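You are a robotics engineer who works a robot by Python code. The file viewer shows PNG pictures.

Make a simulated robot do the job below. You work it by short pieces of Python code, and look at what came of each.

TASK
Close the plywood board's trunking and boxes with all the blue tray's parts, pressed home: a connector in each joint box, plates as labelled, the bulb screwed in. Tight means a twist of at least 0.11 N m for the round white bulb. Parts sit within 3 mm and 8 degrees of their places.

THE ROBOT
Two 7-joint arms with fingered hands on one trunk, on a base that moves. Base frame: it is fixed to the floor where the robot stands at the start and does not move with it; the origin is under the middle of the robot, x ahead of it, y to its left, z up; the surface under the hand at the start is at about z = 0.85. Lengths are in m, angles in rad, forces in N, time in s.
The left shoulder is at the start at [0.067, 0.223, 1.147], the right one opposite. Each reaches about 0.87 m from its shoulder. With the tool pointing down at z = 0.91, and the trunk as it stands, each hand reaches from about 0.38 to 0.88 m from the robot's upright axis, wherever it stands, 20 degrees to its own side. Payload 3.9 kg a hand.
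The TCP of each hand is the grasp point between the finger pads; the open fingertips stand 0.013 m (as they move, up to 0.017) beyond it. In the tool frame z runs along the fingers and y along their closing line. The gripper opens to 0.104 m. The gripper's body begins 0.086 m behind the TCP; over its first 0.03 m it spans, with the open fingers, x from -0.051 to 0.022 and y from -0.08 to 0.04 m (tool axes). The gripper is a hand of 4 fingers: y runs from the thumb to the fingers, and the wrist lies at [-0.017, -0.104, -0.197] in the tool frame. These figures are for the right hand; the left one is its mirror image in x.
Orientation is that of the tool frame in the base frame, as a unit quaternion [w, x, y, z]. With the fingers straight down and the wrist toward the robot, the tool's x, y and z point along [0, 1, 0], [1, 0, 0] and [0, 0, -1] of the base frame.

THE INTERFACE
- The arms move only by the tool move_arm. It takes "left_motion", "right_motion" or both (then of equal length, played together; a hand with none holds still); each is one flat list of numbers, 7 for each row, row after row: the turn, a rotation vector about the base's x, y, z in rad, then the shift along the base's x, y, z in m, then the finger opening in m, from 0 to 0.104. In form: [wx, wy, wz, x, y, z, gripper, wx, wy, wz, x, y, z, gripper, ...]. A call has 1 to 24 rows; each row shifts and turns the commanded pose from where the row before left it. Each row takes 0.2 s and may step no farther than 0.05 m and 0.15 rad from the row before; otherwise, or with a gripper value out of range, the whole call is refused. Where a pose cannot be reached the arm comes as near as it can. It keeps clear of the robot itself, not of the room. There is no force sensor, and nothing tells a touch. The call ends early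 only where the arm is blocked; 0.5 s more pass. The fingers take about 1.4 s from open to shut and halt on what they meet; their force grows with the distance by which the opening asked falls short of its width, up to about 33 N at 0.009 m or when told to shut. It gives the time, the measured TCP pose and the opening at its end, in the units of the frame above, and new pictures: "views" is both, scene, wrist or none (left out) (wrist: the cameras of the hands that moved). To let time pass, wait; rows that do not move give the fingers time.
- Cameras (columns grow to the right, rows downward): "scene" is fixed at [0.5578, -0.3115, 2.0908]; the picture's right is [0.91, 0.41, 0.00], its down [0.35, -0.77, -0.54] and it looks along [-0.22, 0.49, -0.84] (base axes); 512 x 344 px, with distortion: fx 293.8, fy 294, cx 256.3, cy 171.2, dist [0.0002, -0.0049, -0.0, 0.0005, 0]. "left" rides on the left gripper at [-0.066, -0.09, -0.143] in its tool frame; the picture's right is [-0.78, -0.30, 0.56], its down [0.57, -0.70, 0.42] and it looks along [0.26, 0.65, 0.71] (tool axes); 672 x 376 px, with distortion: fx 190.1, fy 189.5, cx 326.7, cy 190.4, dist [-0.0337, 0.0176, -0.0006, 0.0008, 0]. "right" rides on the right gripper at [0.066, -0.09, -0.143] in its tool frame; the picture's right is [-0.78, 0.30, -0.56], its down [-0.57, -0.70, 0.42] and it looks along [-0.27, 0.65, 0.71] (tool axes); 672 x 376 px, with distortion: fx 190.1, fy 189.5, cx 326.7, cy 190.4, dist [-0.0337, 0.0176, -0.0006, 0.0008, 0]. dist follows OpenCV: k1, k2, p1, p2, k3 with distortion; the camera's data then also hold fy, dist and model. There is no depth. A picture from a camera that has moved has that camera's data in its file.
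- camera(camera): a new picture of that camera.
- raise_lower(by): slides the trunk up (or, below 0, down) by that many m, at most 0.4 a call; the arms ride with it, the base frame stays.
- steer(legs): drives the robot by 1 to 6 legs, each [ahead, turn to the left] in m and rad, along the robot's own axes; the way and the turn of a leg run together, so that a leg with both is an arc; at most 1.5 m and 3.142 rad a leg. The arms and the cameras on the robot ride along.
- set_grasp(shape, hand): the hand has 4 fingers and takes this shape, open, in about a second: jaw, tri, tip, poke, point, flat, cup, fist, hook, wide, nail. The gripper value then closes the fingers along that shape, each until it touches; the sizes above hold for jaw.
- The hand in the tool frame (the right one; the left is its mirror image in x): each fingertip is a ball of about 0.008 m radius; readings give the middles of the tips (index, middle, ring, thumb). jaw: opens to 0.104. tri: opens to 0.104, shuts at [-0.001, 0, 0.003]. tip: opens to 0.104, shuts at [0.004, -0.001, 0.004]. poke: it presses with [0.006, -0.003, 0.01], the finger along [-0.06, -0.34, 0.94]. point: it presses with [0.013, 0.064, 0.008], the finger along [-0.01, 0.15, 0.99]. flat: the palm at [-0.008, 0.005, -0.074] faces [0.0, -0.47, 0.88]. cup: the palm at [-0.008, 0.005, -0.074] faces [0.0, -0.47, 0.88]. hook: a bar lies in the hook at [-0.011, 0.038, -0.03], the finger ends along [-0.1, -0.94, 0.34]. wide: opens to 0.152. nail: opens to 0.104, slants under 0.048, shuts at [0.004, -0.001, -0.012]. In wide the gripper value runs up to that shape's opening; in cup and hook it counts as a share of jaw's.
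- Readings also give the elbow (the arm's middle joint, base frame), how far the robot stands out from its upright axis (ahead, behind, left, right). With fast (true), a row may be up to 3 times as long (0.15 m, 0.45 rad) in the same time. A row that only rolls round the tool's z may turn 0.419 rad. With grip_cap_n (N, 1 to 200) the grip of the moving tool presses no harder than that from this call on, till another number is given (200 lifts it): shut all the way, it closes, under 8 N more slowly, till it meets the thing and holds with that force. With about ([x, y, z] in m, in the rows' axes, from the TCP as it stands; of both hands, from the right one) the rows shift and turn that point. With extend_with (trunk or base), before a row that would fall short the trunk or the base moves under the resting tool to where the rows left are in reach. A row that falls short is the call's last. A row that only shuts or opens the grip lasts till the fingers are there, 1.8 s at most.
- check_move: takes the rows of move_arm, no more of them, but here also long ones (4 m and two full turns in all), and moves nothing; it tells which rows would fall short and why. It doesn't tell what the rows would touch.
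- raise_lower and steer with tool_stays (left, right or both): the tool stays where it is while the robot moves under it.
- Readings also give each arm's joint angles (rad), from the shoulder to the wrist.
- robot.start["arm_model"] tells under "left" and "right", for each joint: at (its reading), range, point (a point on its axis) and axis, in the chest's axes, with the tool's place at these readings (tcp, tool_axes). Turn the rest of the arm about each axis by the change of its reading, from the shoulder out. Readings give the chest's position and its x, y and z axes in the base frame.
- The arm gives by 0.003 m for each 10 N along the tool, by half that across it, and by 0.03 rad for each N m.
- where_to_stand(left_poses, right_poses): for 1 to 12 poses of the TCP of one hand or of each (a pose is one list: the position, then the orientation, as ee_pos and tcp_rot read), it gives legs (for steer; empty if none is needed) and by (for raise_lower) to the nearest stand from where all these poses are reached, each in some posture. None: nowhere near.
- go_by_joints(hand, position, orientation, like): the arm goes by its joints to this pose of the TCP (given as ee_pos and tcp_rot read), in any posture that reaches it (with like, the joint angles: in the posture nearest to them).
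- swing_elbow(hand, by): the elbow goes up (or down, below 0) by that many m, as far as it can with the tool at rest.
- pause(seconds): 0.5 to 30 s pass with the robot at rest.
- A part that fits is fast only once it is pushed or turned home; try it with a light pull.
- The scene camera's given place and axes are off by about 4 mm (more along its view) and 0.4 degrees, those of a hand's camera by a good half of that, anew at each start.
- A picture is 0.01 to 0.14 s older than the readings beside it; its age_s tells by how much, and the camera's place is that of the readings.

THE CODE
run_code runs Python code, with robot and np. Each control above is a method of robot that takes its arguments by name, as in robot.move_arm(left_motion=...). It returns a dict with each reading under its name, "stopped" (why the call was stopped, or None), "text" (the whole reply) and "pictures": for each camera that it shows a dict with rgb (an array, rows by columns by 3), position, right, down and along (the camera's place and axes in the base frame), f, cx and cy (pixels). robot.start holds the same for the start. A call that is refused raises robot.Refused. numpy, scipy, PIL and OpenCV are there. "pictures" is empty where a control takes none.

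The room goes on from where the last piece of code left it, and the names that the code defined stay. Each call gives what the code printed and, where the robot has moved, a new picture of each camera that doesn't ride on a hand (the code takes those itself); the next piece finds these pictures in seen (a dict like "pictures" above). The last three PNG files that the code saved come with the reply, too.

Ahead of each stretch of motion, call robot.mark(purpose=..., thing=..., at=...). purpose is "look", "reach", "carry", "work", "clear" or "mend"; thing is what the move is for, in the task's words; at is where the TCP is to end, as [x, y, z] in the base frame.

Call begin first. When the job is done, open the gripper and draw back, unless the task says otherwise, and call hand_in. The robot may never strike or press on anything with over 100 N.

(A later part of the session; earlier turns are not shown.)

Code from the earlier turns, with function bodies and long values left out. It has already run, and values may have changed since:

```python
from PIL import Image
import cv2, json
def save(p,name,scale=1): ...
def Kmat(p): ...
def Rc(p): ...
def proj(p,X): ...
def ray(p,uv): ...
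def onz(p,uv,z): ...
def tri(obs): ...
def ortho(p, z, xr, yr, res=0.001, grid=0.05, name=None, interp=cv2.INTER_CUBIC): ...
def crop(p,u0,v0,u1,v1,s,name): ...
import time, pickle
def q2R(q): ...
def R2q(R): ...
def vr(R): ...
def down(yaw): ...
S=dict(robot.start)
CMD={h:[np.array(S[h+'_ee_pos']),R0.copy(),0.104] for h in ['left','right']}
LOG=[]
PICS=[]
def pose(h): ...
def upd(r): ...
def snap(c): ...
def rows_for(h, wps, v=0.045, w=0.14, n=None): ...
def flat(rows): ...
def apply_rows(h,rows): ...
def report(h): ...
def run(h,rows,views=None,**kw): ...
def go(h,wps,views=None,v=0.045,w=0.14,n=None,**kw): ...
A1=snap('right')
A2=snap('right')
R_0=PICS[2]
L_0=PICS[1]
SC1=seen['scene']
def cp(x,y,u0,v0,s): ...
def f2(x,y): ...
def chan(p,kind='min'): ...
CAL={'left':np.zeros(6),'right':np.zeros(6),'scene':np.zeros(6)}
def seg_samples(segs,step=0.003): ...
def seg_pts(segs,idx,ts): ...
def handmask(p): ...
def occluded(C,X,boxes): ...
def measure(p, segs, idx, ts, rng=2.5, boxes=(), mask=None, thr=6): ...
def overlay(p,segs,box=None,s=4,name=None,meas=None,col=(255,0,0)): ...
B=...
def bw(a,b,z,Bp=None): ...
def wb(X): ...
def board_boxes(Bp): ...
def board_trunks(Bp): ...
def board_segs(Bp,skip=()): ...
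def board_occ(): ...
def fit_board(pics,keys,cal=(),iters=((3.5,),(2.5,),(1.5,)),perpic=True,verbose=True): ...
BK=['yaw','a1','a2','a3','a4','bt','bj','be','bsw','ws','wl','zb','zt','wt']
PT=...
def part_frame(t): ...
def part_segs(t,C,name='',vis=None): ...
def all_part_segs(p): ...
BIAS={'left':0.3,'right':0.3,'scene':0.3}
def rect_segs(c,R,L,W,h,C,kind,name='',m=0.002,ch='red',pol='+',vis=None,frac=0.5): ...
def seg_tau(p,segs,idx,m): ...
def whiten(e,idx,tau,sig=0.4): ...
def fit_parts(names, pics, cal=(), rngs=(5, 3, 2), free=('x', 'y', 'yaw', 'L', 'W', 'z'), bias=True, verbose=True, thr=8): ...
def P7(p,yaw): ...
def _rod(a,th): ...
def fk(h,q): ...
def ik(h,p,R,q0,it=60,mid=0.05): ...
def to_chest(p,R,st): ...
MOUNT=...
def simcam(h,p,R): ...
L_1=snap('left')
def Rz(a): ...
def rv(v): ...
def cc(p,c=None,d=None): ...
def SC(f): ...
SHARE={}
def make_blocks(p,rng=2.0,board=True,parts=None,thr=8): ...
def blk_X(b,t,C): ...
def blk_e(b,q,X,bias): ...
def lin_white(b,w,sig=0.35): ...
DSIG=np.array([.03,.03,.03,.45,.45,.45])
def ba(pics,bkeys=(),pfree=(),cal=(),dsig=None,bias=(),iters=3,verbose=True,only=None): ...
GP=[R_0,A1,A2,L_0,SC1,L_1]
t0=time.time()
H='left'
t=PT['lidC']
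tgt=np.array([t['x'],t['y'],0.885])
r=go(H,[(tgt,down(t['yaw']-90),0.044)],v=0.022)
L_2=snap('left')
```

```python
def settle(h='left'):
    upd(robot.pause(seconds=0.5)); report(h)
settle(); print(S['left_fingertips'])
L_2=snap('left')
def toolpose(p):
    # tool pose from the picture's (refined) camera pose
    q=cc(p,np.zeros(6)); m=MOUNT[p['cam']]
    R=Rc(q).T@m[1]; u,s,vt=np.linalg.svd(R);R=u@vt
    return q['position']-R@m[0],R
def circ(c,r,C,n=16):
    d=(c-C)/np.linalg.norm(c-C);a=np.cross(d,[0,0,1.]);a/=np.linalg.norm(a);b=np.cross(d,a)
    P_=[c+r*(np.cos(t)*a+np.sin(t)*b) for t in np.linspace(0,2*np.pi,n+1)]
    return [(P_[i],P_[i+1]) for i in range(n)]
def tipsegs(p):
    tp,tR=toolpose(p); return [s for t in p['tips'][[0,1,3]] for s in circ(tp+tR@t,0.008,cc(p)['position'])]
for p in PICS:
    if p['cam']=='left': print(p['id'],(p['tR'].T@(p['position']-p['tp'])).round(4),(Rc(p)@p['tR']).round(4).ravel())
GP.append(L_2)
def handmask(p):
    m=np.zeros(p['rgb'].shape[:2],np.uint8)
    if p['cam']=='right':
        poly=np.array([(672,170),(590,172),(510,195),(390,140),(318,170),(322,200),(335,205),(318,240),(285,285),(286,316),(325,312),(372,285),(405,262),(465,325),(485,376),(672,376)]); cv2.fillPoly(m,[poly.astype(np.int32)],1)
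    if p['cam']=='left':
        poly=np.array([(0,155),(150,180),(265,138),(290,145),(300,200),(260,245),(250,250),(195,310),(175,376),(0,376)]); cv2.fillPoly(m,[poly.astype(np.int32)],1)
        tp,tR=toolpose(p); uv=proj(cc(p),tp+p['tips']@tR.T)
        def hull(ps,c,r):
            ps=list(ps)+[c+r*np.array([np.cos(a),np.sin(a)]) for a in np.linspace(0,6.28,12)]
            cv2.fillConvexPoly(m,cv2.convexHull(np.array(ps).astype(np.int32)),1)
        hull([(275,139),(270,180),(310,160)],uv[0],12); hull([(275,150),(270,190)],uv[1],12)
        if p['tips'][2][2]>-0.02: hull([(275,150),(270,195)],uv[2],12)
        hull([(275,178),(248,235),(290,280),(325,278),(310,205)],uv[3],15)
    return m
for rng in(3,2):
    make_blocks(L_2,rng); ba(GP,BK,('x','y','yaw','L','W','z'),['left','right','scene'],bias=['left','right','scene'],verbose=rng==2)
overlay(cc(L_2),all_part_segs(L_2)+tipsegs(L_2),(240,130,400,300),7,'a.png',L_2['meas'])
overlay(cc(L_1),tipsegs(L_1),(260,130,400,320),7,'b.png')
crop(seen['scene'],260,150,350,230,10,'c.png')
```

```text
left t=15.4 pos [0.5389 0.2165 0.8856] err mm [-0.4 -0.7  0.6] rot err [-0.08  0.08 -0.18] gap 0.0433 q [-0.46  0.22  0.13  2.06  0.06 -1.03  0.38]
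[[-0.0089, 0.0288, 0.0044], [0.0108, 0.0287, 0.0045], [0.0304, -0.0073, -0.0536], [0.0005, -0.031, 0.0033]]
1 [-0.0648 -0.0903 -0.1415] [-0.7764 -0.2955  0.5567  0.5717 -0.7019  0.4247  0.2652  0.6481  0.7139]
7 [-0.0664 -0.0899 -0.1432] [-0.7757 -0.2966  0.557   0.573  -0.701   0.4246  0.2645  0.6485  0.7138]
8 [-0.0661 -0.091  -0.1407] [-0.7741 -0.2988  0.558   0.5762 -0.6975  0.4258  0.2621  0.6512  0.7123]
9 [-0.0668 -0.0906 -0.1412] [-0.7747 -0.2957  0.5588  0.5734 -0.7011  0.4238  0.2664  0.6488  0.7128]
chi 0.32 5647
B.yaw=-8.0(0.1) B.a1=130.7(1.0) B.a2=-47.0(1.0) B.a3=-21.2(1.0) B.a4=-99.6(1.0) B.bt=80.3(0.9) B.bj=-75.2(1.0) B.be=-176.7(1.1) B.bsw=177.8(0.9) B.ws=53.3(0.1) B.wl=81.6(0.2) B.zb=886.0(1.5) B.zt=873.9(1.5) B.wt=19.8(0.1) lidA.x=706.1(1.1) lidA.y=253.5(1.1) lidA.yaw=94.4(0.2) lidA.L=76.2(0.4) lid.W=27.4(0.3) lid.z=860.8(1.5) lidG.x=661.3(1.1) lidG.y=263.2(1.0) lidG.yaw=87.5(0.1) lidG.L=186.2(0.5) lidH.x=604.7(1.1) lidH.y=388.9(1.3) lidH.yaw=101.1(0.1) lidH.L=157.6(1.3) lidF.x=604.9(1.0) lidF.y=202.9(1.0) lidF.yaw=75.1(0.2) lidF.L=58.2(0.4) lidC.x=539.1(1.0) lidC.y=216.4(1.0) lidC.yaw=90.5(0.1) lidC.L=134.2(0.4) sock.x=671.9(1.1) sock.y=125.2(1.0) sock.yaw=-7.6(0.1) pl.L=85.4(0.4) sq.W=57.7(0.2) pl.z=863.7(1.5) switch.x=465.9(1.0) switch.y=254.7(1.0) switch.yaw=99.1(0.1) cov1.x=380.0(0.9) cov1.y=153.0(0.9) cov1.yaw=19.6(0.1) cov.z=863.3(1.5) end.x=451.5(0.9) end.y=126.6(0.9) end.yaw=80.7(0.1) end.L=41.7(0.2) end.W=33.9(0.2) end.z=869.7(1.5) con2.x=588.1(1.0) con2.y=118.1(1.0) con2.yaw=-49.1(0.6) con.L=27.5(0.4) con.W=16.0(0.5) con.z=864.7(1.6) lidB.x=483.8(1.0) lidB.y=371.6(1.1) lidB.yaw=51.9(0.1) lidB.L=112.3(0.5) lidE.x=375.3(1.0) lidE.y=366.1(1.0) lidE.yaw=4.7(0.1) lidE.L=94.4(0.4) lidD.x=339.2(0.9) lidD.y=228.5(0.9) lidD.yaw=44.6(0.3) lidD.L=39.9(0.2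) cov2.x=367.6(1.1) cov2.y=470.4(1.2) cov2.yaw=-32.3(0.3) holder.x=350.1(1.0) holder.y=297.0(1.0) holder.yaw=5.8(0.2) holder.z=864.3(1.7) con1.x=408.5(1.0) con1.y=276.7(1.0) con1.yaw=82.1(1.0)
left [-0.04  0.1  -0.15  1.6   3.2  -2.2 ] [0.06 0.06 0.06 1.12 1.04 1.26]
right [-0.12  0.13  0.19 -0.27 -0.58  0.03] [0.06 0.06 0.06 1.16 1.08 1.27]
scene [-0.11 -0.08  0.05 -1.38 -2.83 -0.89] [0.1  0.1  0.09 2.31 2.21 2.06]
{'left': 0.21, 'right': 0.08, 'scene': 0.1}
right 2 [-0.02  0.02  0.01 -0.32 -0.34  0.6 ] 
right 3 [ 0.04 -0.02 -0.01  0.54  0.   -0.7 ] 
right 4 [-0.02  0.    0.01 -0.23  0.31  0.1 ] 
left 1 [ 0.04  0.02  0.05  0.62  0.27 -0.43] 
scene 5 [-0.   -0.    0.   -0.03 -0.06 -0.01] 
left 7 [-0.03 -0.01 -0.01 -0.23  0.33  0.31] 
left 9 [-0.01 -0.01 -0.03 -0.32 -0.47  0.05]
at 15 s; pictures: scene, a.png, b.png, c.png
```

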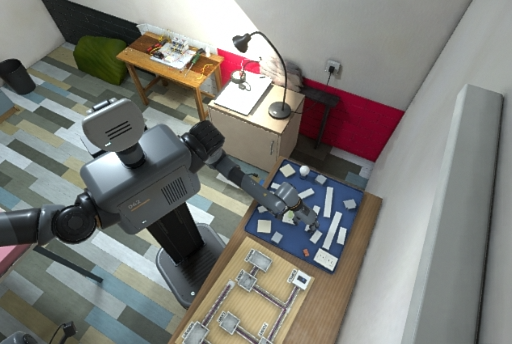

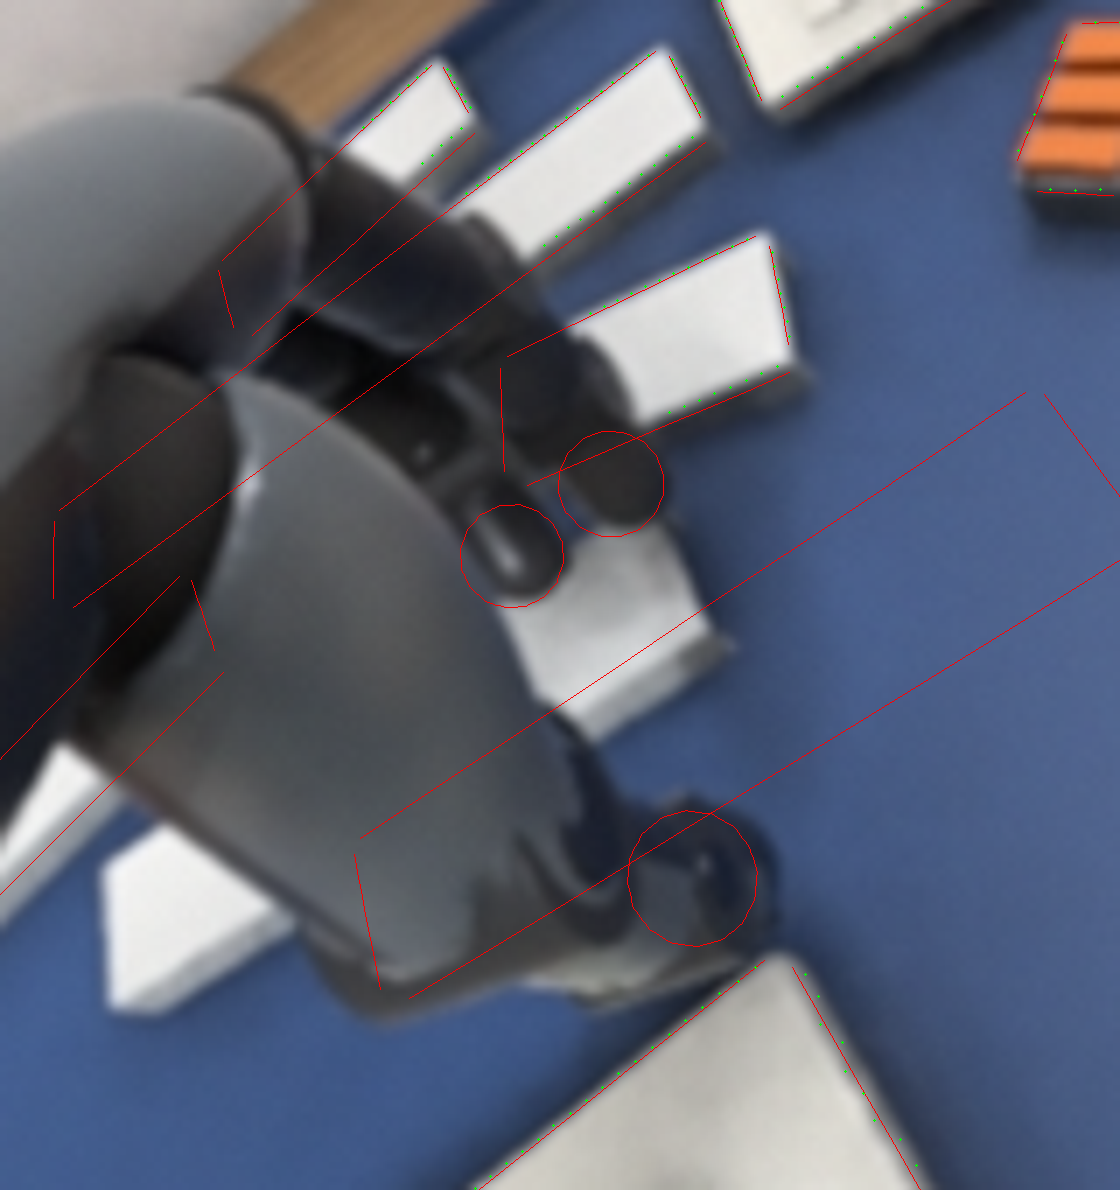

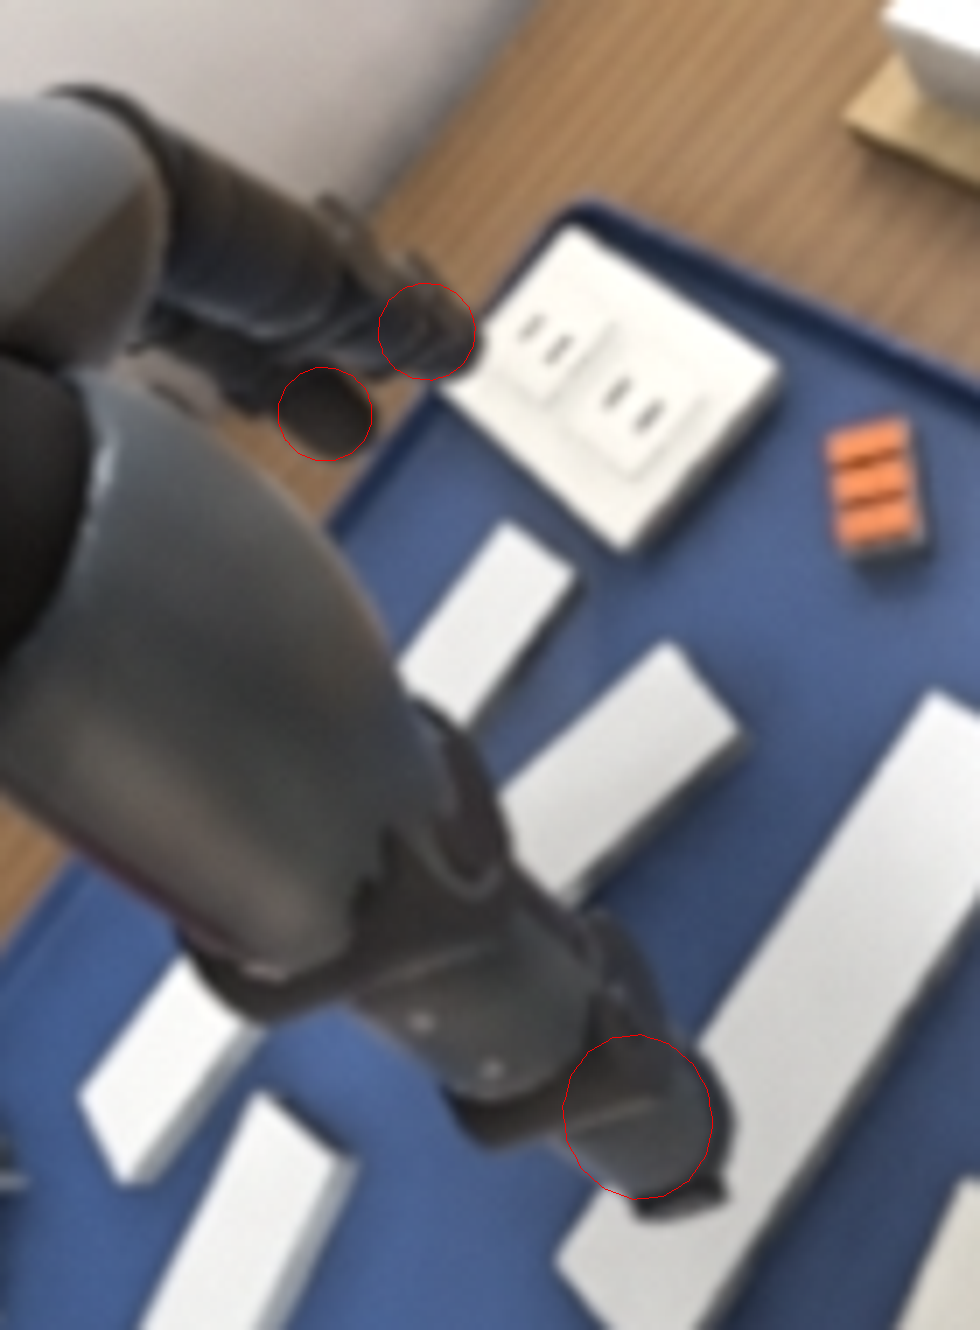

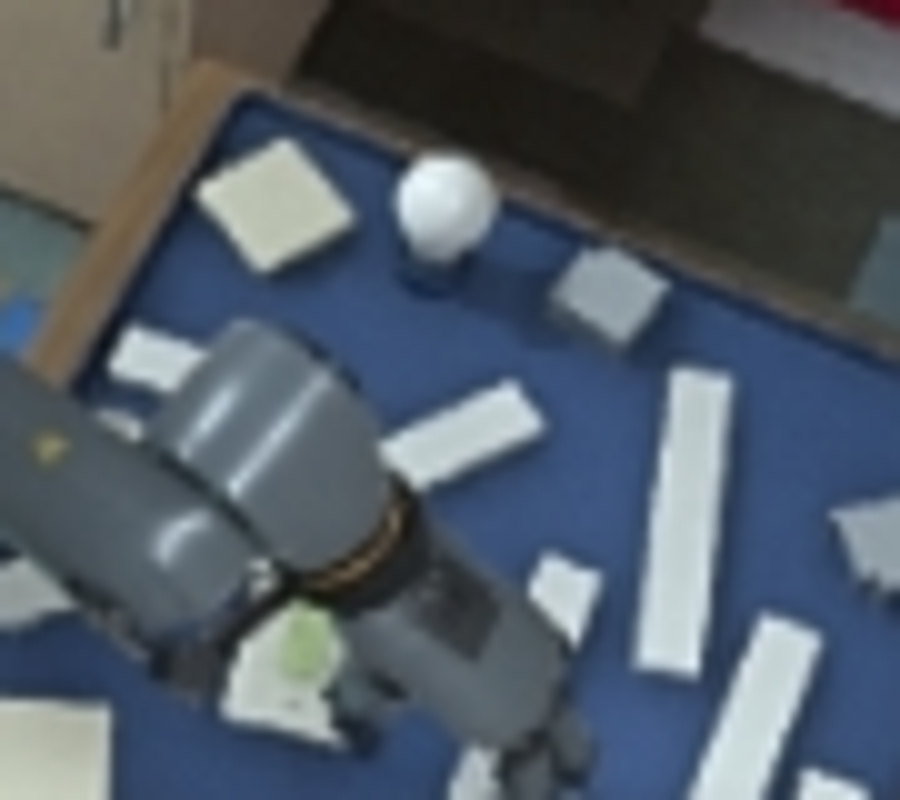

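```python
SC2=snap('scene')
a=ortho(cc(SC1),0.861,(0.3,0.75),(0.05,0.55),0.0008); b=ortho(cc(SC2),0.861,(0.3,0.75),(0.05,0.55),0.0008)
Image.fromarray(np.hstack([np.array(a),np.array(b)])).save('a.png')
ortho(cc(L_2),0.861,(0.3,0.75),(0.05,0.55),0.0005,name='b.png')
print(onz(cc(L_2),[cp(103,868,240,130,7),cp(110,1005,240,130,7),cp(710,635,240,130,7),cp(665,520,240,130,7)],0.8608))
```

```text
[[0.57893635 0.3445785  0.8608    ]
 [0.55170762 0.34469675 0.8608    ]
 [0.54831505 0.20962092 0.8608    ]
 [0.57116894 0.20907254 0.8608    ]]
at 15 s; pictures: a.png, b.png
```

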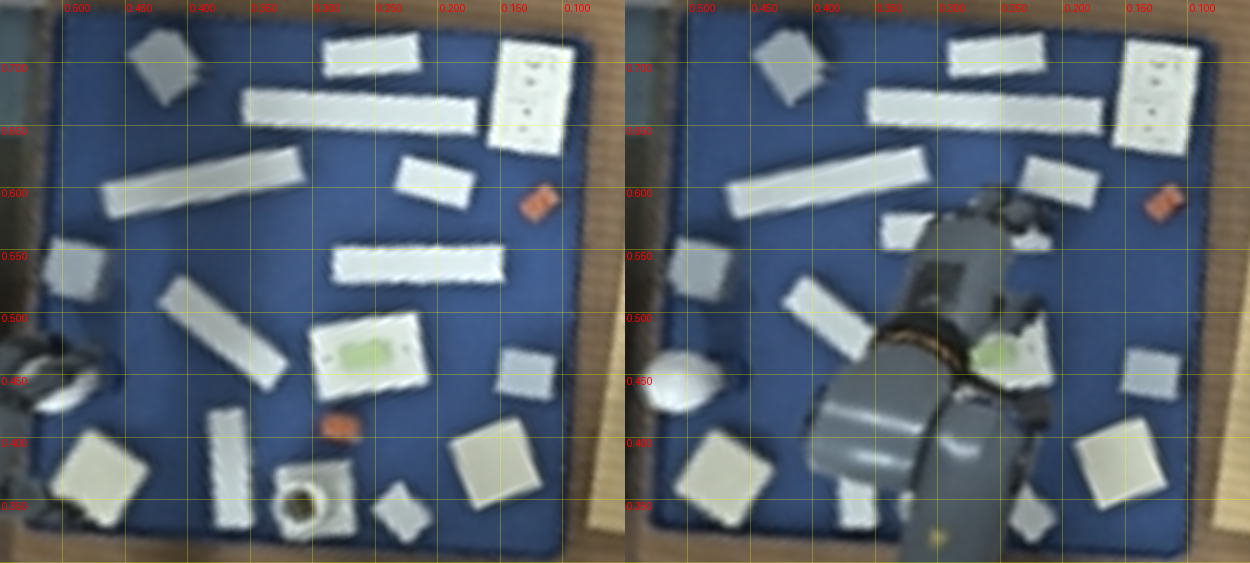

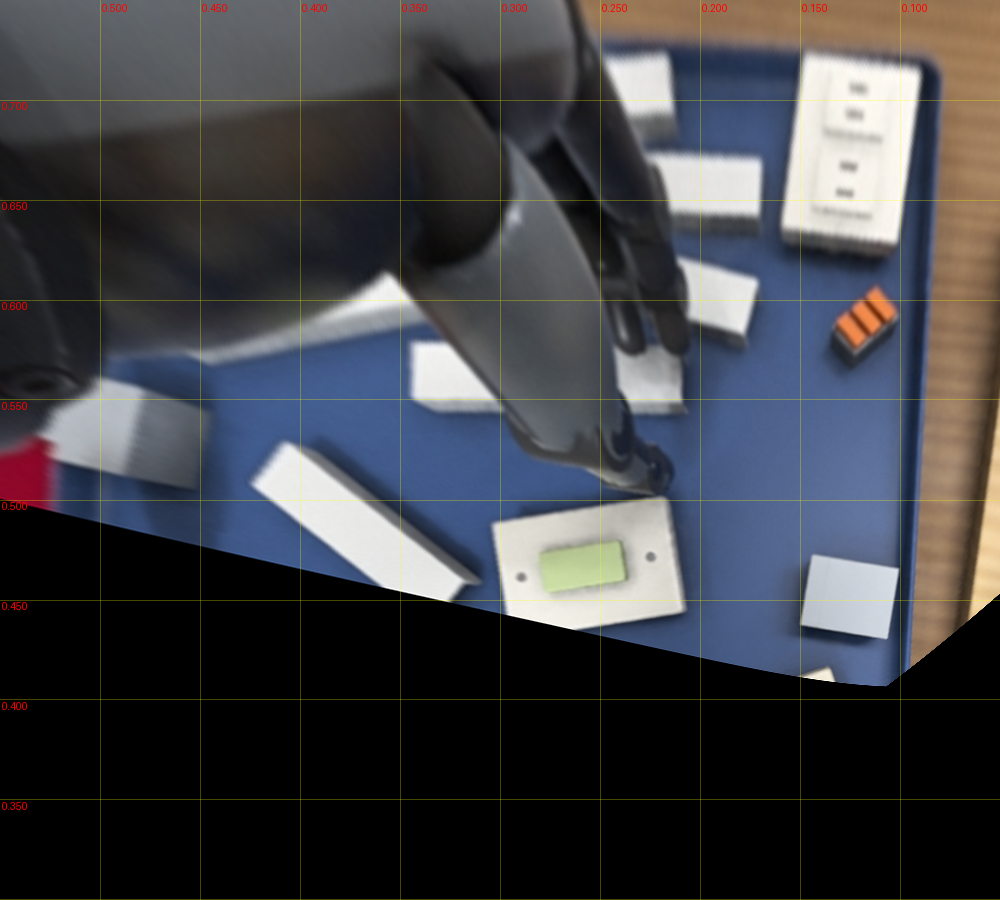

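```python
def drop_part(n):
    for p in GP:
        p['blocks']=[b for b in p['blocks'] if b['o']!=n]; p['gone']=tuple(p.get('gone',()))+(n,)
drop_part('lidC'); L_2['gone']=()
PT['lidC'].update(x=.565,y=.277)
for rng in (3,2):
    make_blocks(L_2,rng); ba([L_2],(),('x','y','yaw'),only=['lidC'],verbose=rng==2)
t=PT['lidC']
robot.mark(purpose='reach',thing='trunking lid (134 mm)',at=[t['x'],t['y'],0.865])
r=go(H,[([t['x'],t['y'],0.878],down(t['yaw']-90),None)],v=0.025)
settle()
L_3=snap('left')
for rng in (3,2):
    make_blocks(L_3,rng); ba([L_2,L_3],(),('x','y','yaw'),only=['lidC'],verbose=rng==2)
GP.append(L_3)
overlay(cc(L_3),all_part_segs(L_3)+tipsegs(L_3),(240,130,440,300),6,'a.png',L_3['meas'])
save(L_3,'b.png',2)
```

```text
chi 0.34 386
lidC.x=565.5(1.4) lidC.y=277.0(0.3) lidC.yaw=90.2(1.3)
left 9 [-0.01 -0.01 -0.03 -0.34 -0.47  0.05] [0.02 0.03 0.02 0.12 0.1  0.08]
left t=16.6 pos [0.564  0.2764 0.881 ] err mm [-1.5 -0.6  3. ] rot err [-0.08  0.08  0.09] gap 0.0434 q [-0.43  0.34  0.25  1.95  0.25 -0.98  0.3 ]
left t=17.1 pos [0.5639 0.2762 0.8808] err mm [-1.6 -0.8  2.8] rot err [-0.08  0.08  0.09] gap 0.0434 q [-0.43  0.34  0.25  1.95  0.25 -0.98  0.3 ]
chi 0.34 842
lidC.x=564.3(0.2) lidC.y=277.2(0.2) lidC.yaw=89.3(0.2)
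left 9 [-0.01 -0.01 -0.04 -0.35 -0.46  0.04] [0.02 0.03 0.02 0.12 0.1  0.08]
left 11 [ 0.04  0.04 -0.    0.72 -0.06  0.39] [0.02 0.03 0.02 0.11 0.11 0.07]
at 17 s; pictures: scene, a.png, b.png
```

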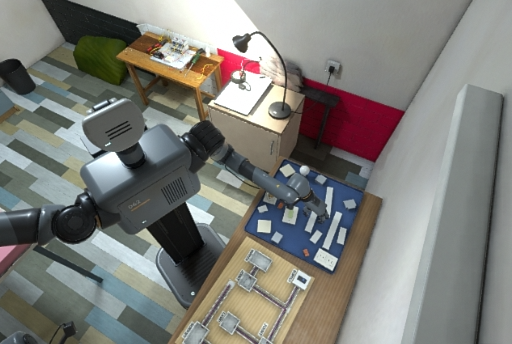

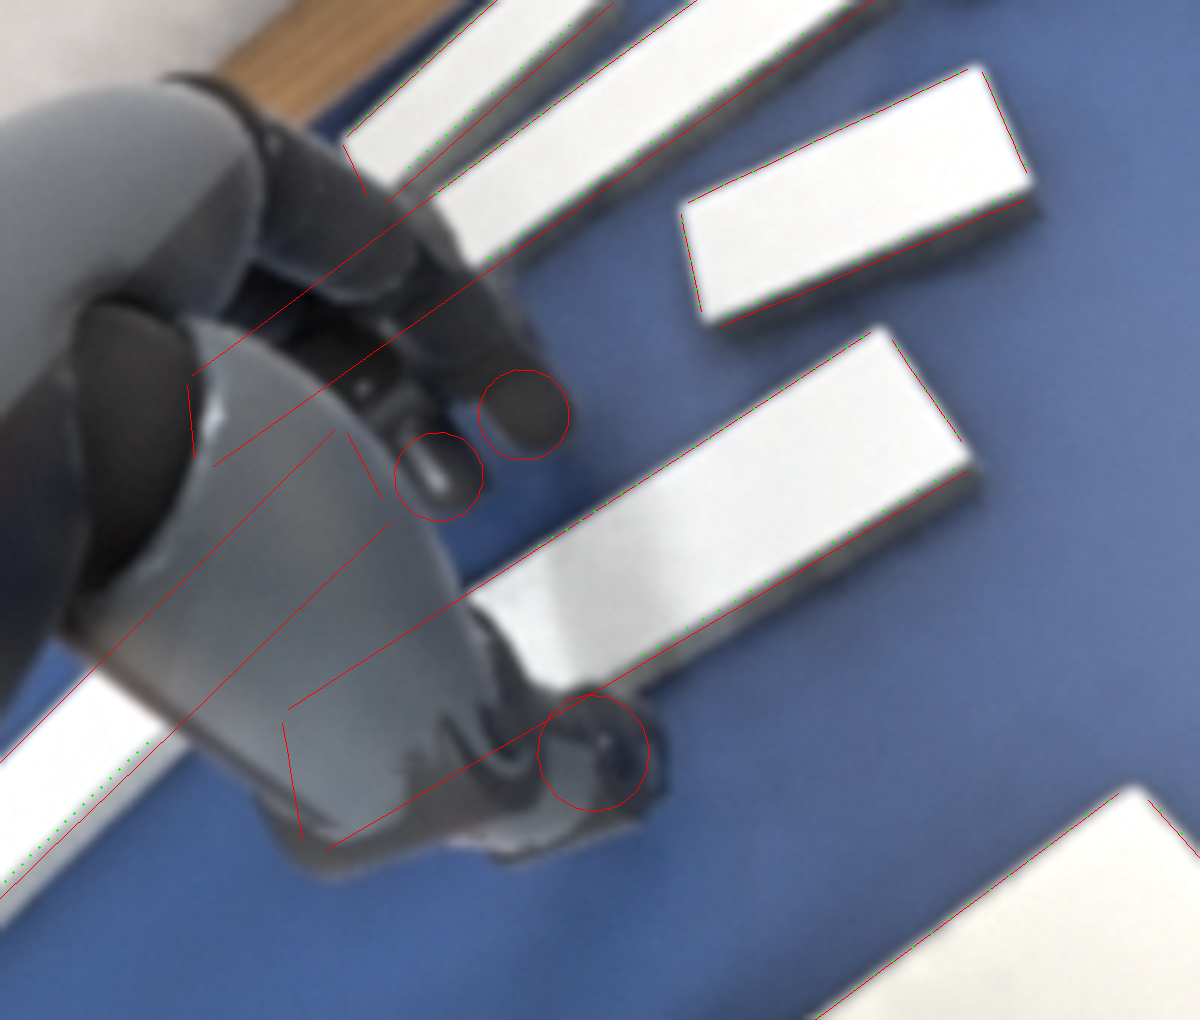

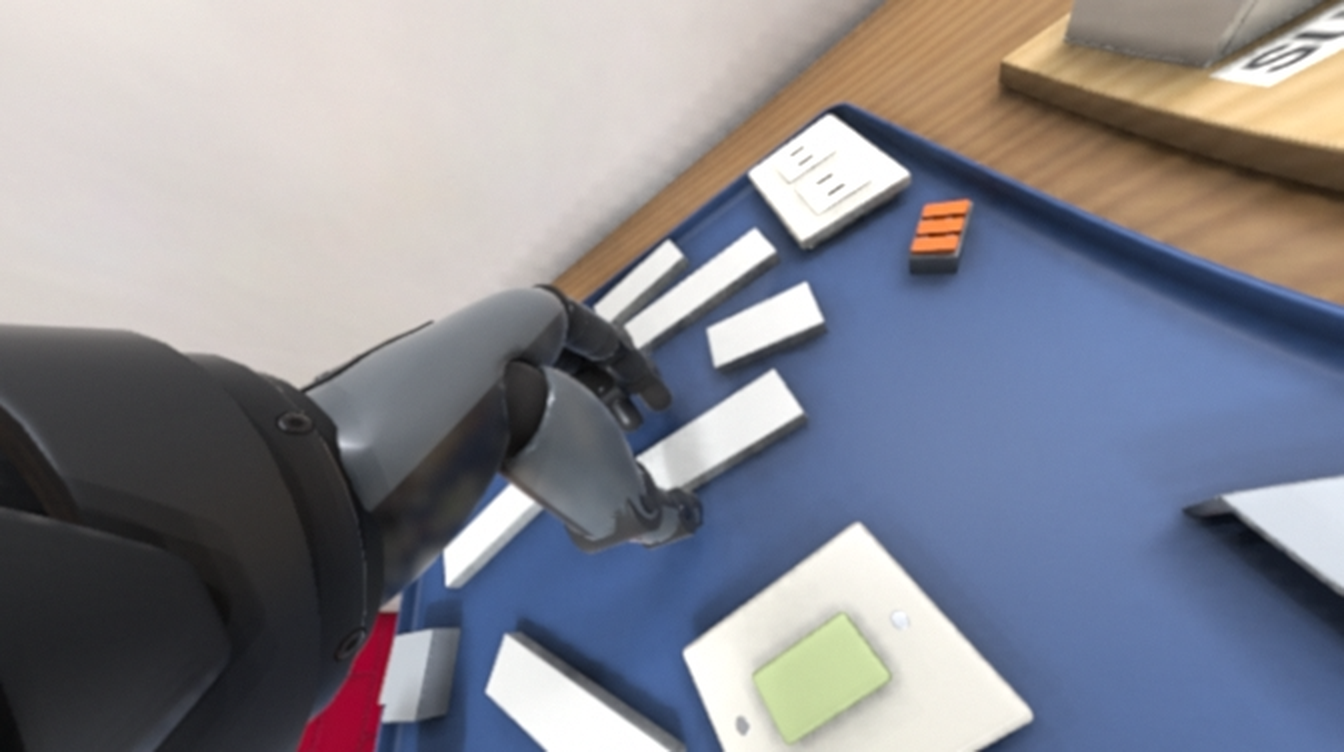

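```python
def fkw(st,h='left'):
    p,R,_,_=fk(h,st[h+'_joint angles']); A=np.array(st['chest axes']); return np.array(st['chest position'])+A@p,A@R
for p,c in [(L_2,LOG[-2]),(L_3,LOG[-1])]:
    tp,tR=toolpose(p); q=dict(p); q['d']=None; tp0,tR0=toolpose(q)
    print('cmd',c[1].round(4),'read',((p['tp']-c[1])*1e3).round(1),'cam raw',((tp0-c[1])*1e3).round(1),'cam refined',((tp-c[1])*1e3).round(1),np.degrees(vr(tR@c[2].T)).round(2),'fk',((fkw(c[4])[0]-c[1])*1e3).round(1),c[4]['chest position'])
print(robot.check_move(left_motion=[0,0,0,0,0,0,0.044])['text'])
print(robot.check_move(left_motion=[0,0,0,0,0,-0.01,0.028]))
```

```text
cmd [0.5393 0.2172 0.885 ] read [-0.4 -0.7  0.6] cam raw [-0.8 -0.8 -0.8] cam refined [-0.4 -0.8 -0.4] [ 0.1  -0.05 -0.02] fk [-381.2  341.3    1.8] [-0.0012, 0.0005, 1.3374]
cmd [0.5655 0.277  0.878 ] read [-1.6 -0.8  2.8] cam raw [-1.2 -0.   2.4] cam refined [-1.1 -0.7  1.8] [0.06 0.04 0.29] fk [-440.2  338.6    2.9] [-0.0011, 0.0001, 1.3374]
every row is in reach
left fingertips at the last pose, as now bent (base frame): [[0.594, 0.268, 0.875], [0.594, 0.288, 0.875], [0.558, 0.307, 0.933], [0.534, 0.277, 0.876]]
{'stopped': None, 'text': 'every row is in reach\nleft fingertips at the last pose, as now bent (base frame): [[0.594, 0.268, 0.865], [0.594, 0.288, 0.865], [0.558, 0.307, 0.923], [0.534, 0.277, 0.866]]', 'every row is in reach': '', 'left fingertips at the last pose, as now bent (base frame)': [[0.594, 0.268, 0.865], [0.594, 0.288, 0.865], [0.558, 0.307, 0.923], [0.534, 0.277, 0.866]], 'pictures': {}}
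at 17 s; pictures: scene
```

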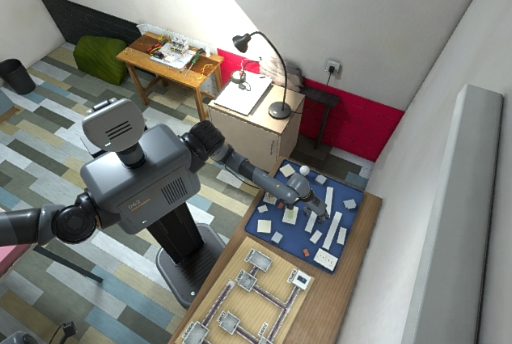

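```python
def fkw(st,h='left'):
    p,R,_,_=fk(h,st[h+'_joint angles']); A=np.array(st['chest axes']).T; return np.array(st['chest position'])+A@p,A@R
def ctrl_pos(h='left'):
    key=h+' fingertips at the last pose, as now bent (base frame)'; g=float(CMD[h][2]); acc=[]
    for s in np.arange(5)*0.0002:
        T=np.array(robot.check_move(**{h+'_motion':[0,0,0,s,s,s,g]})[key]); acc.append(T-s-np.array(S[h+'_fingertips'])@CMD[h][1].T)
    return np.mean(acc,axis=(0,1)),np.mean(acc,axis=0)
c,cs=ctrl_pos(); print(((cs-CMD['left'][0])*1e3).round(1)); CMD['left'][0]=c
def locate(p,board=True,parts=None,rngs=(3,1.5)):
    p['dsig']=np.array([.06,.06,.06,1,1,1.])
    for rng in rngs:
        make_blocks(p,rng,board,parts); ba([p],verbose=False,iters=2)
    return toolpose(p)
def look(parts=None,show=True):
    p=snap('left'); tp,tR=locate(p,True,parts)
    if show: print('cam tool',tp.round(4),'vs cmd',((tp-CMD['left'][0])*1e3).round(1),np.degrees(vr(tR@CMD['left'][1].T)).round(2),'n',len(p['meas']),'tips',np.round(p['tips'][[0,1,3]]*1e3,1).tolist())
    return p
t=PT['lidC']
for z in(0.868,0.8655,0.863):
    go(H,[([t['x']+0.0005,t['y']+0.0003,z],down(t['yaw']-90),None)],v=0.008)
    p=look()
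L_4=p
overlay(cc(p),all_part_segs(p)+tipsegs(p),(240,130,440,300),6,'a.png')
```

```text
[[ 0.1 -0.   1.6]
 [ 0.3  0.3  1.7]
 [ 0.1 -0.4  1.6]
 [-0.1 -0.4  1.5]]
left t=17.8 pos [0.5645 0.2782 0.8671] err mm [-0.3  0.7 -0.9] rot err [ 0.    0.   -0.07] gap 0.0434 q [-0.43  0.34  0.24  1.92  0.26 -0.94  0.27]
cam tool [0.5638 0.2773 0.8667] vs cmd [-1.  -0.2 -1.3] [0.04 0.04 0.18] n 304 tips [[-8.9, 28.8, 4.4], [10.8, 28.7, 4.5], [0.5, -31.0, 3.3]]
left t=18.2 pos [0.5646 0.2781 0.8666] err mm [-0.2  0.6  1.1] rot err [ 0.08 -0.08  0.09] gap 0.0436 q [-0.43  0.34  0.24  1.91  0.26 -0.94  0.27]
cam tool [0.5639 0.2772 0.8662] vs cmd [-0.8 -0.3  0.7] [ 0.06 -0.11  0.21] n 304 tips [[-8.9, 28.8, 4.4], [10.8, 28.7, 4.5], [0.5, -31.0, 3.3]]
left t=18.7 pos [0.5628 0.2767 0.8677] err mm [-2.  -0.8  4.7] rot err [ 0.08 -0.08  0.09] gap 0.0438 q [-0.43  0.34  0.24  1.91  0.26 -0.94  0.27]
cam tool [0.564  0.2773 0.8661] vs cmd [-0.8 -0.2  3.1] [ 0.02 -0.12  0.19] n 305 tips [[-8.9, 28.8, 4.4], [10.8, 28.7, 4.5], [0.5, -31.0, 3.3]]
at 19 s; pictures: scene, a.png
```

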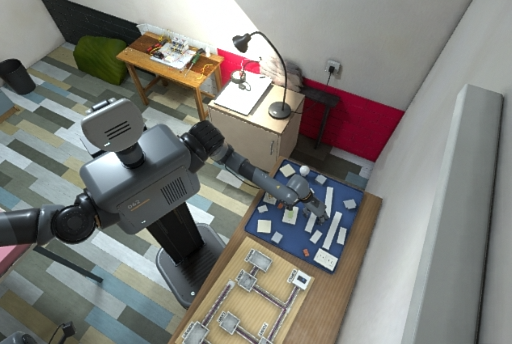

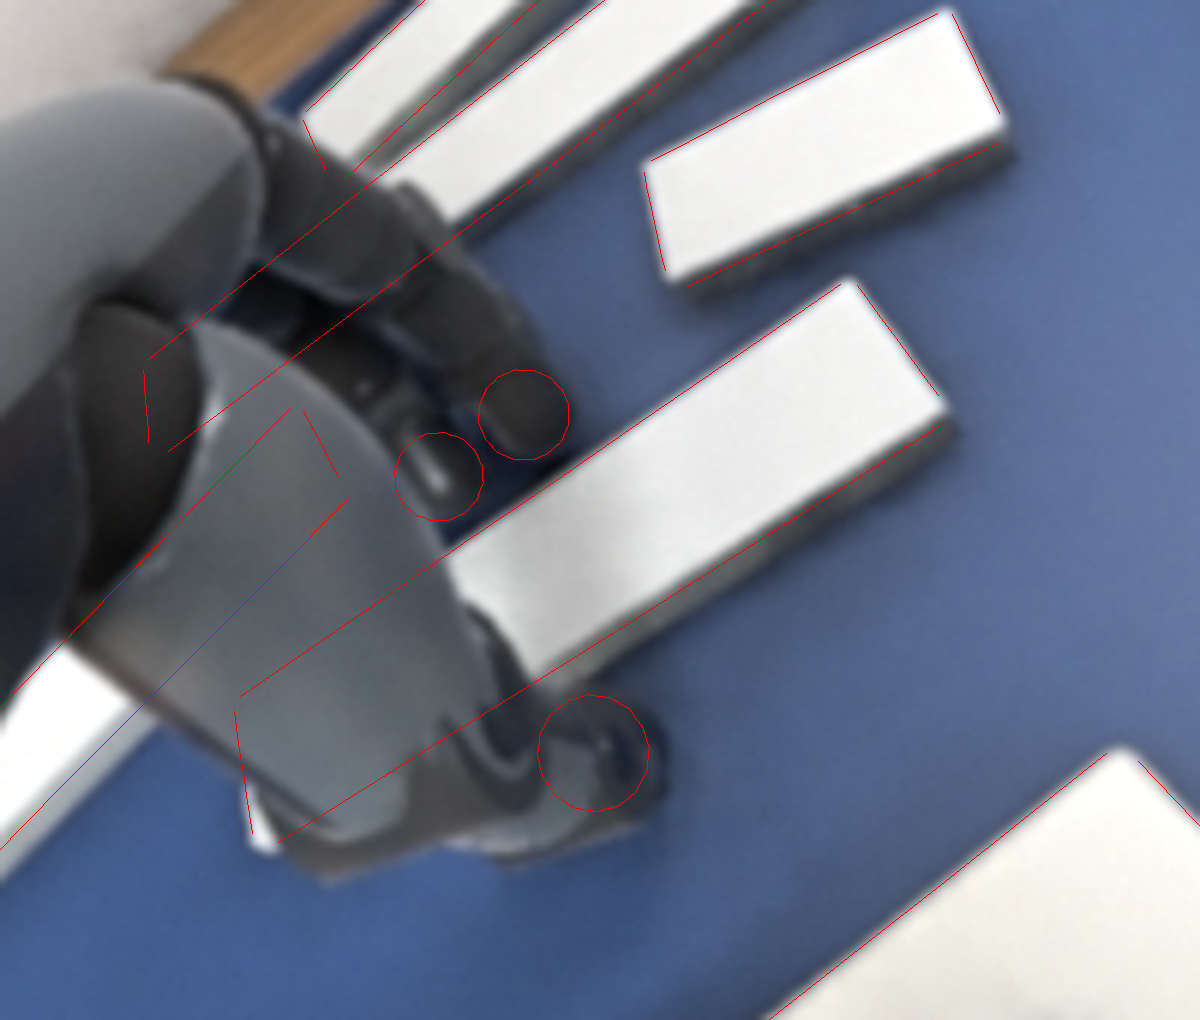

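```python
ZT=0.8662
def grip(g,cap=None,h='left'):
    kw={} if cap is None else {'grip_cap_n':cap}
    return run(h,[[0,0,0,0,0,0,g]],**kw)
c=CMD['left'][0]
run(H,[[0,0,0,0,0,0.0672+0.8-c[2],0.044],[0,0,0,0,0,0,0.0]],grip_cap_n=12)
G1=look(parts=[n for n in PT if n!='lidC'])
for rng in (3,2):
    make_blocks(G1,rng); ba([G1],(),('x','y','yaw'),only=['lidC'],verbose=rng==2)
overlay(cc(G1),all_part_segs(G1)+tipsegs(G1),(240,130,440,300),6,'a.png',G1['meas'])
robot.mark(purpose='carry',thing='trunking lid (134 mm)',at=list(bw(0.048,B['bt'],0.881)))
go(H,[(CMD['left'][0]+[0,0,0.024],None,None)],v=0.008)
G2=look(parts=[n for n in PT if n!='lidC'])
crop(G2,240,130,440,300,6,'b.png')
```

```text
left t=19.6 pos [0.5632 0.2771 0.8681] err mm [-1.6 -0.4  0.9] rot err [0.08 0.08 0.09] gap 0.0323 q [-0.43  0.34  0.24  1.91  0.26 -0.94  0.27]
cam tool [0.5644 0.2776 0.8666] vs cmd [-0.4  0.2 -0.6] [0.04 0.08 0.24] n 275 tips [[-9.2, 23.3, 3.8], [10.9, 22.2, 4.0], [0.1, -25.7, 3.0]]
chi 0.33 381
lidC.x=562.8(0.3) lidC.y=277.4(0.2) lidC.yaw=89.4(0.2)
left 15 [ 0.12  0.09  0.02  0.18 -0.61  0.53] [0.03 0.04 0.03 0.15 0.14 0.07]
left t=20.9 pos [0.5644 0.2783 0.8903] err mm [-0.4  0.8 -0.9] rot err [0.   0.   0.09] gap 0.0221 q [-0.44  0.36  0.26  1.98  0.28 -1.    0.28]
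cam tool [0.5643 0.2783 0.8902] vs cmd [-0.5  0.8 -1. ] [0.07 0.05 0.25] n 339 tips [[-8.2, 18.1, 4.3], [10.5, 18.0, 3.8], [-0.1, -21.2, 2.5]]
at 21 s; pictures: scene, a.png, b.png
```

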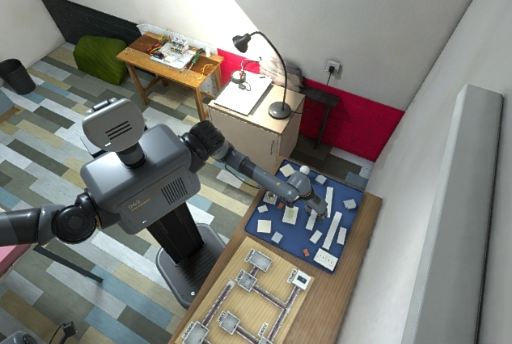

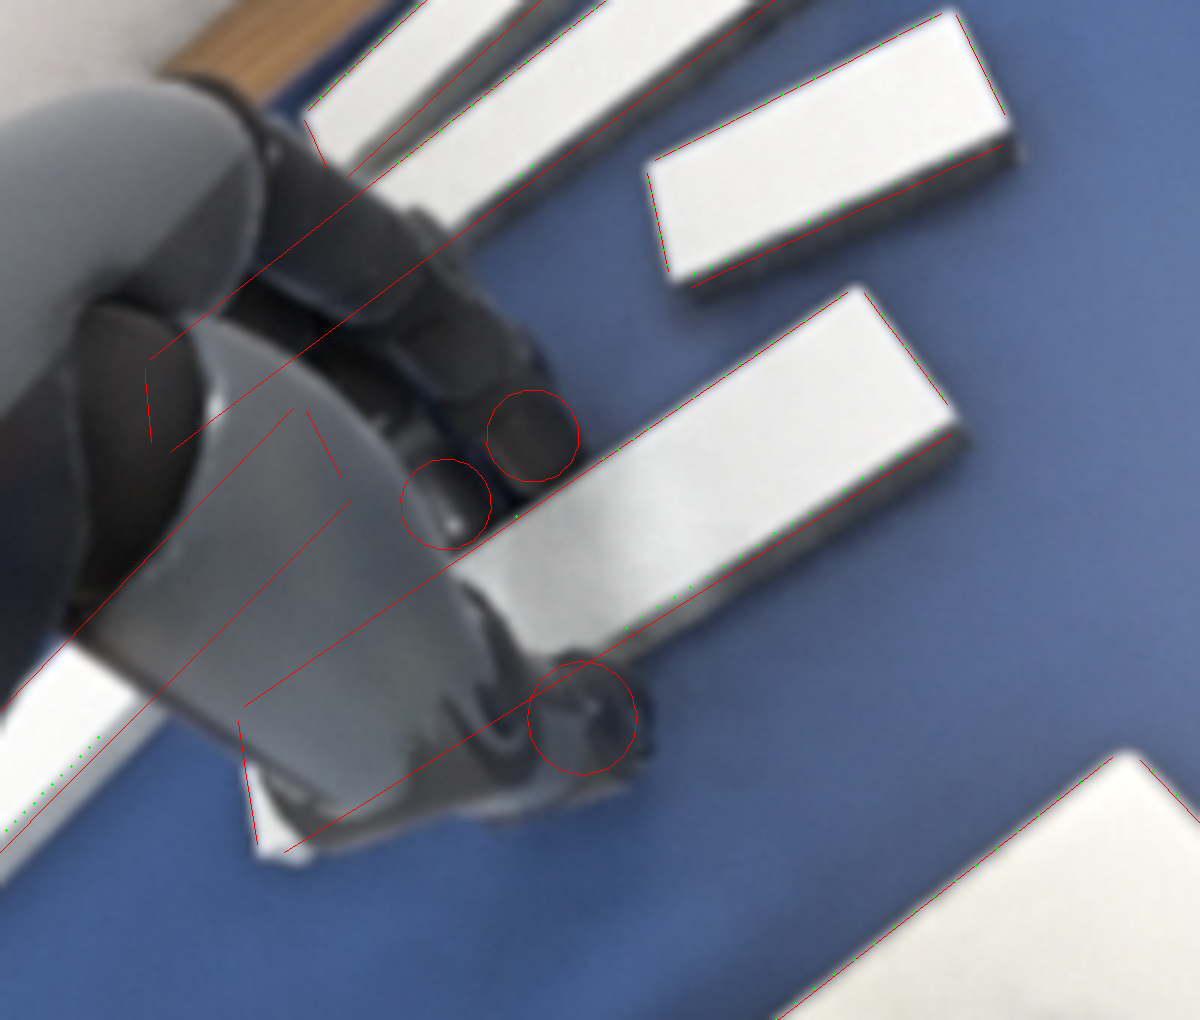

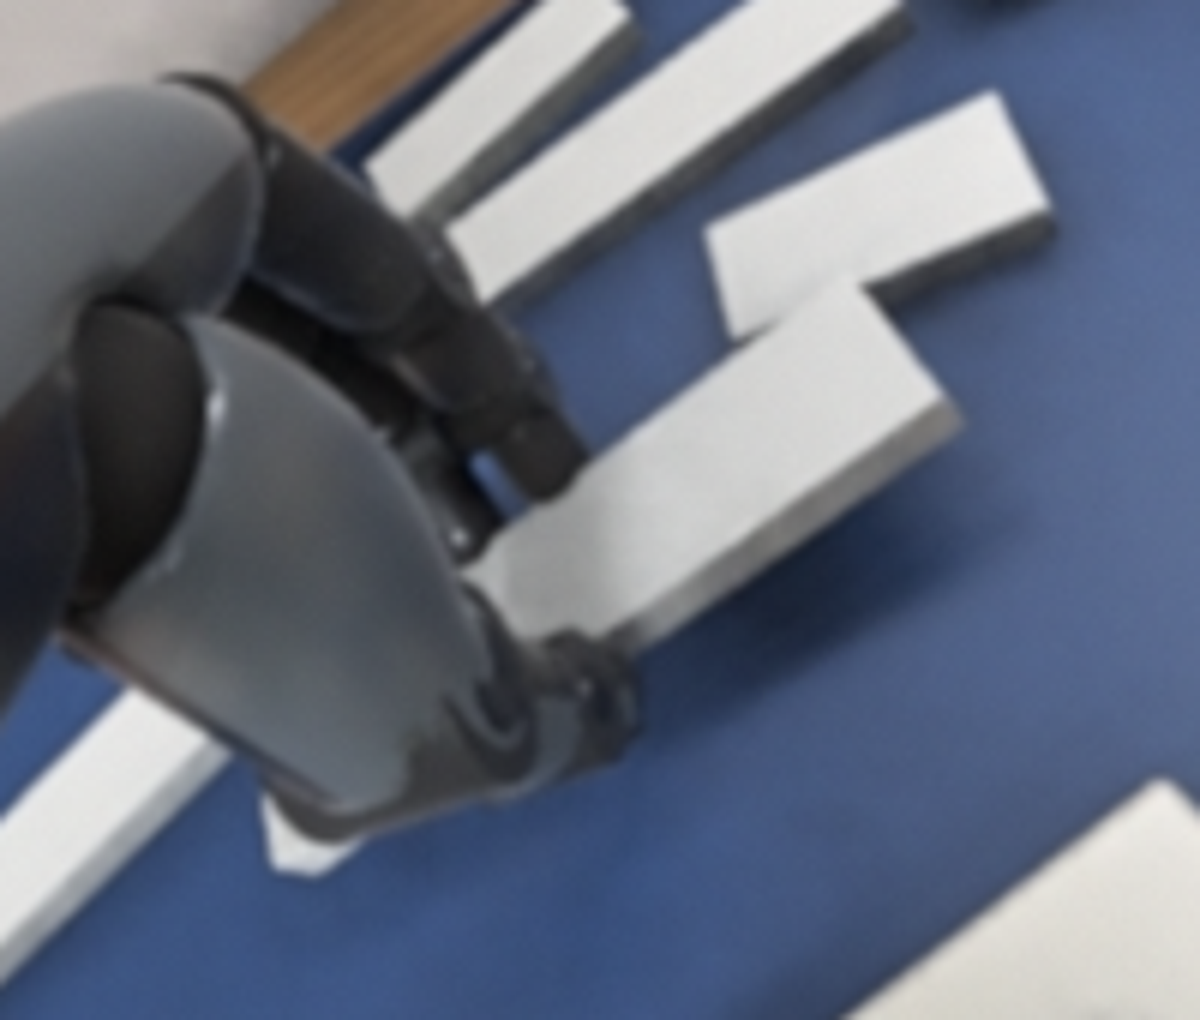

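```python
robot.mark(purpose='mend',thing='trunking lid (134 mm)',at=[0.564,0.277,0.867])
c=CMD['left'][0].copy()
go(H,[([c[0],c[1],0.8685],None,None)],v=0.008)
run(H,[[0,0,0,0,0,0,0.036],[0,0,0,0,0,0,0.036],[0,0,0,-0.0005,0,-0.0015,0.036]])
p=look(parts=[n for n in PT if n!='lidC'])
for rng in (3,2):
    make_blocks(p,rng); ba([p],(),('x','y','yaw'),only=['lidC'],verbose=rng==2)
overlay(cc(p),all_part_segs(p)+tipsegs(p),(240,130,440,300),6,'a.png',p['meas'])
grip(0.0,12); print(S['left_fingertips'])
settle()
G1=look(parts=[n for n in PT if n!='lidC'])
for rng in (3,2):
    make_blocks(G1,rng); ba([G1],(),('x','y','yaw'),only=['lidC'],verbose=rng==2)
overlay(cc(G1),all_part_segs(G1)+tipsegs(G1),(240,130,440,300),6,'b.png',G1['meas'])
```

```text
left t=22.0 pos [0.5662 0.2779 0.8696] err mm [1.4 0.4 1.1] rot err [0.   0.   0.09] gap 0.022 q [-0.43  0.34  0.24  1.92  0.26 -0.95  0.27]
left t=23.7 pos [0.5637 0.2779 0.8679] err mm [-0.6  0.4  0.9] rot err [0.   0.   0.09] gap 0.0366 q [-0.43  0.34  0.24  1.92  0.26 -0.94  0.27]
cam tool [0.5641 0.2777 0.8664] vs cmd [-0.2  0.3 -0.6] [0.05 0.05 0.22] n 270 tips [[-9.5, 26.2, 4.1], [11.9, 26.1, 4.0], [0.1, -26.6, 2.6]]
chi 0.34 395
lidC.x=562.5(0.2) lidC.y=277.5(0.2) lidC.yaw=90.3(0.2)
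left 17 [ 0.12  0.05 -0.04 -0.97 -0.27  0.97] [0.03 0.04 0.03 0.15 0.13 0.07]
left t=25.2 pos [0.5633 0.2779 0.8679] err mm [-1.   0.4  0.9] rot err [0.   0.   0.09] gap 0.0226 q [-0.43  0.34  0.24  1.92  0.26 -0.94  0.27]
[[-0.0077, 0.019, 0.0039], [0.0108, 0.0173, 0.004], [0.0297, -0.0067, -0.0588], [0.0002, -0.0216, 0.0033]]
left t=25.7 pos [0.5634 0.2779 0.8679] err mm [-0.9  0.4  0.9] rot err [0.   0.   0.09] gap 0.0227 q [-0.43  0.34  0.24  1.92  0.26 -0.94  0.27]
cam tool [0.5637 0.2777 0.8664] vs cmd [-0.5  0.2 -0.6] [0.04 0.07 0.25] n 269 tips [[-7.7, 19.0, 3.9], [10.8, 17.3, 4.0], [0.2, -21.6, 3.3]]
chi 0.38 379
lidC.x=563.2(0.3) lidC.y=277.5(0.2) lidC.yaw=91.2(0.3)
left 18 [ 0.11  0.04 -0.03 -0.97 -0.27  1.01] [0.03 0.04 0.03 0.15 0.14 0.07]
at 26 s; pictures: scene, a.png, b.png
```

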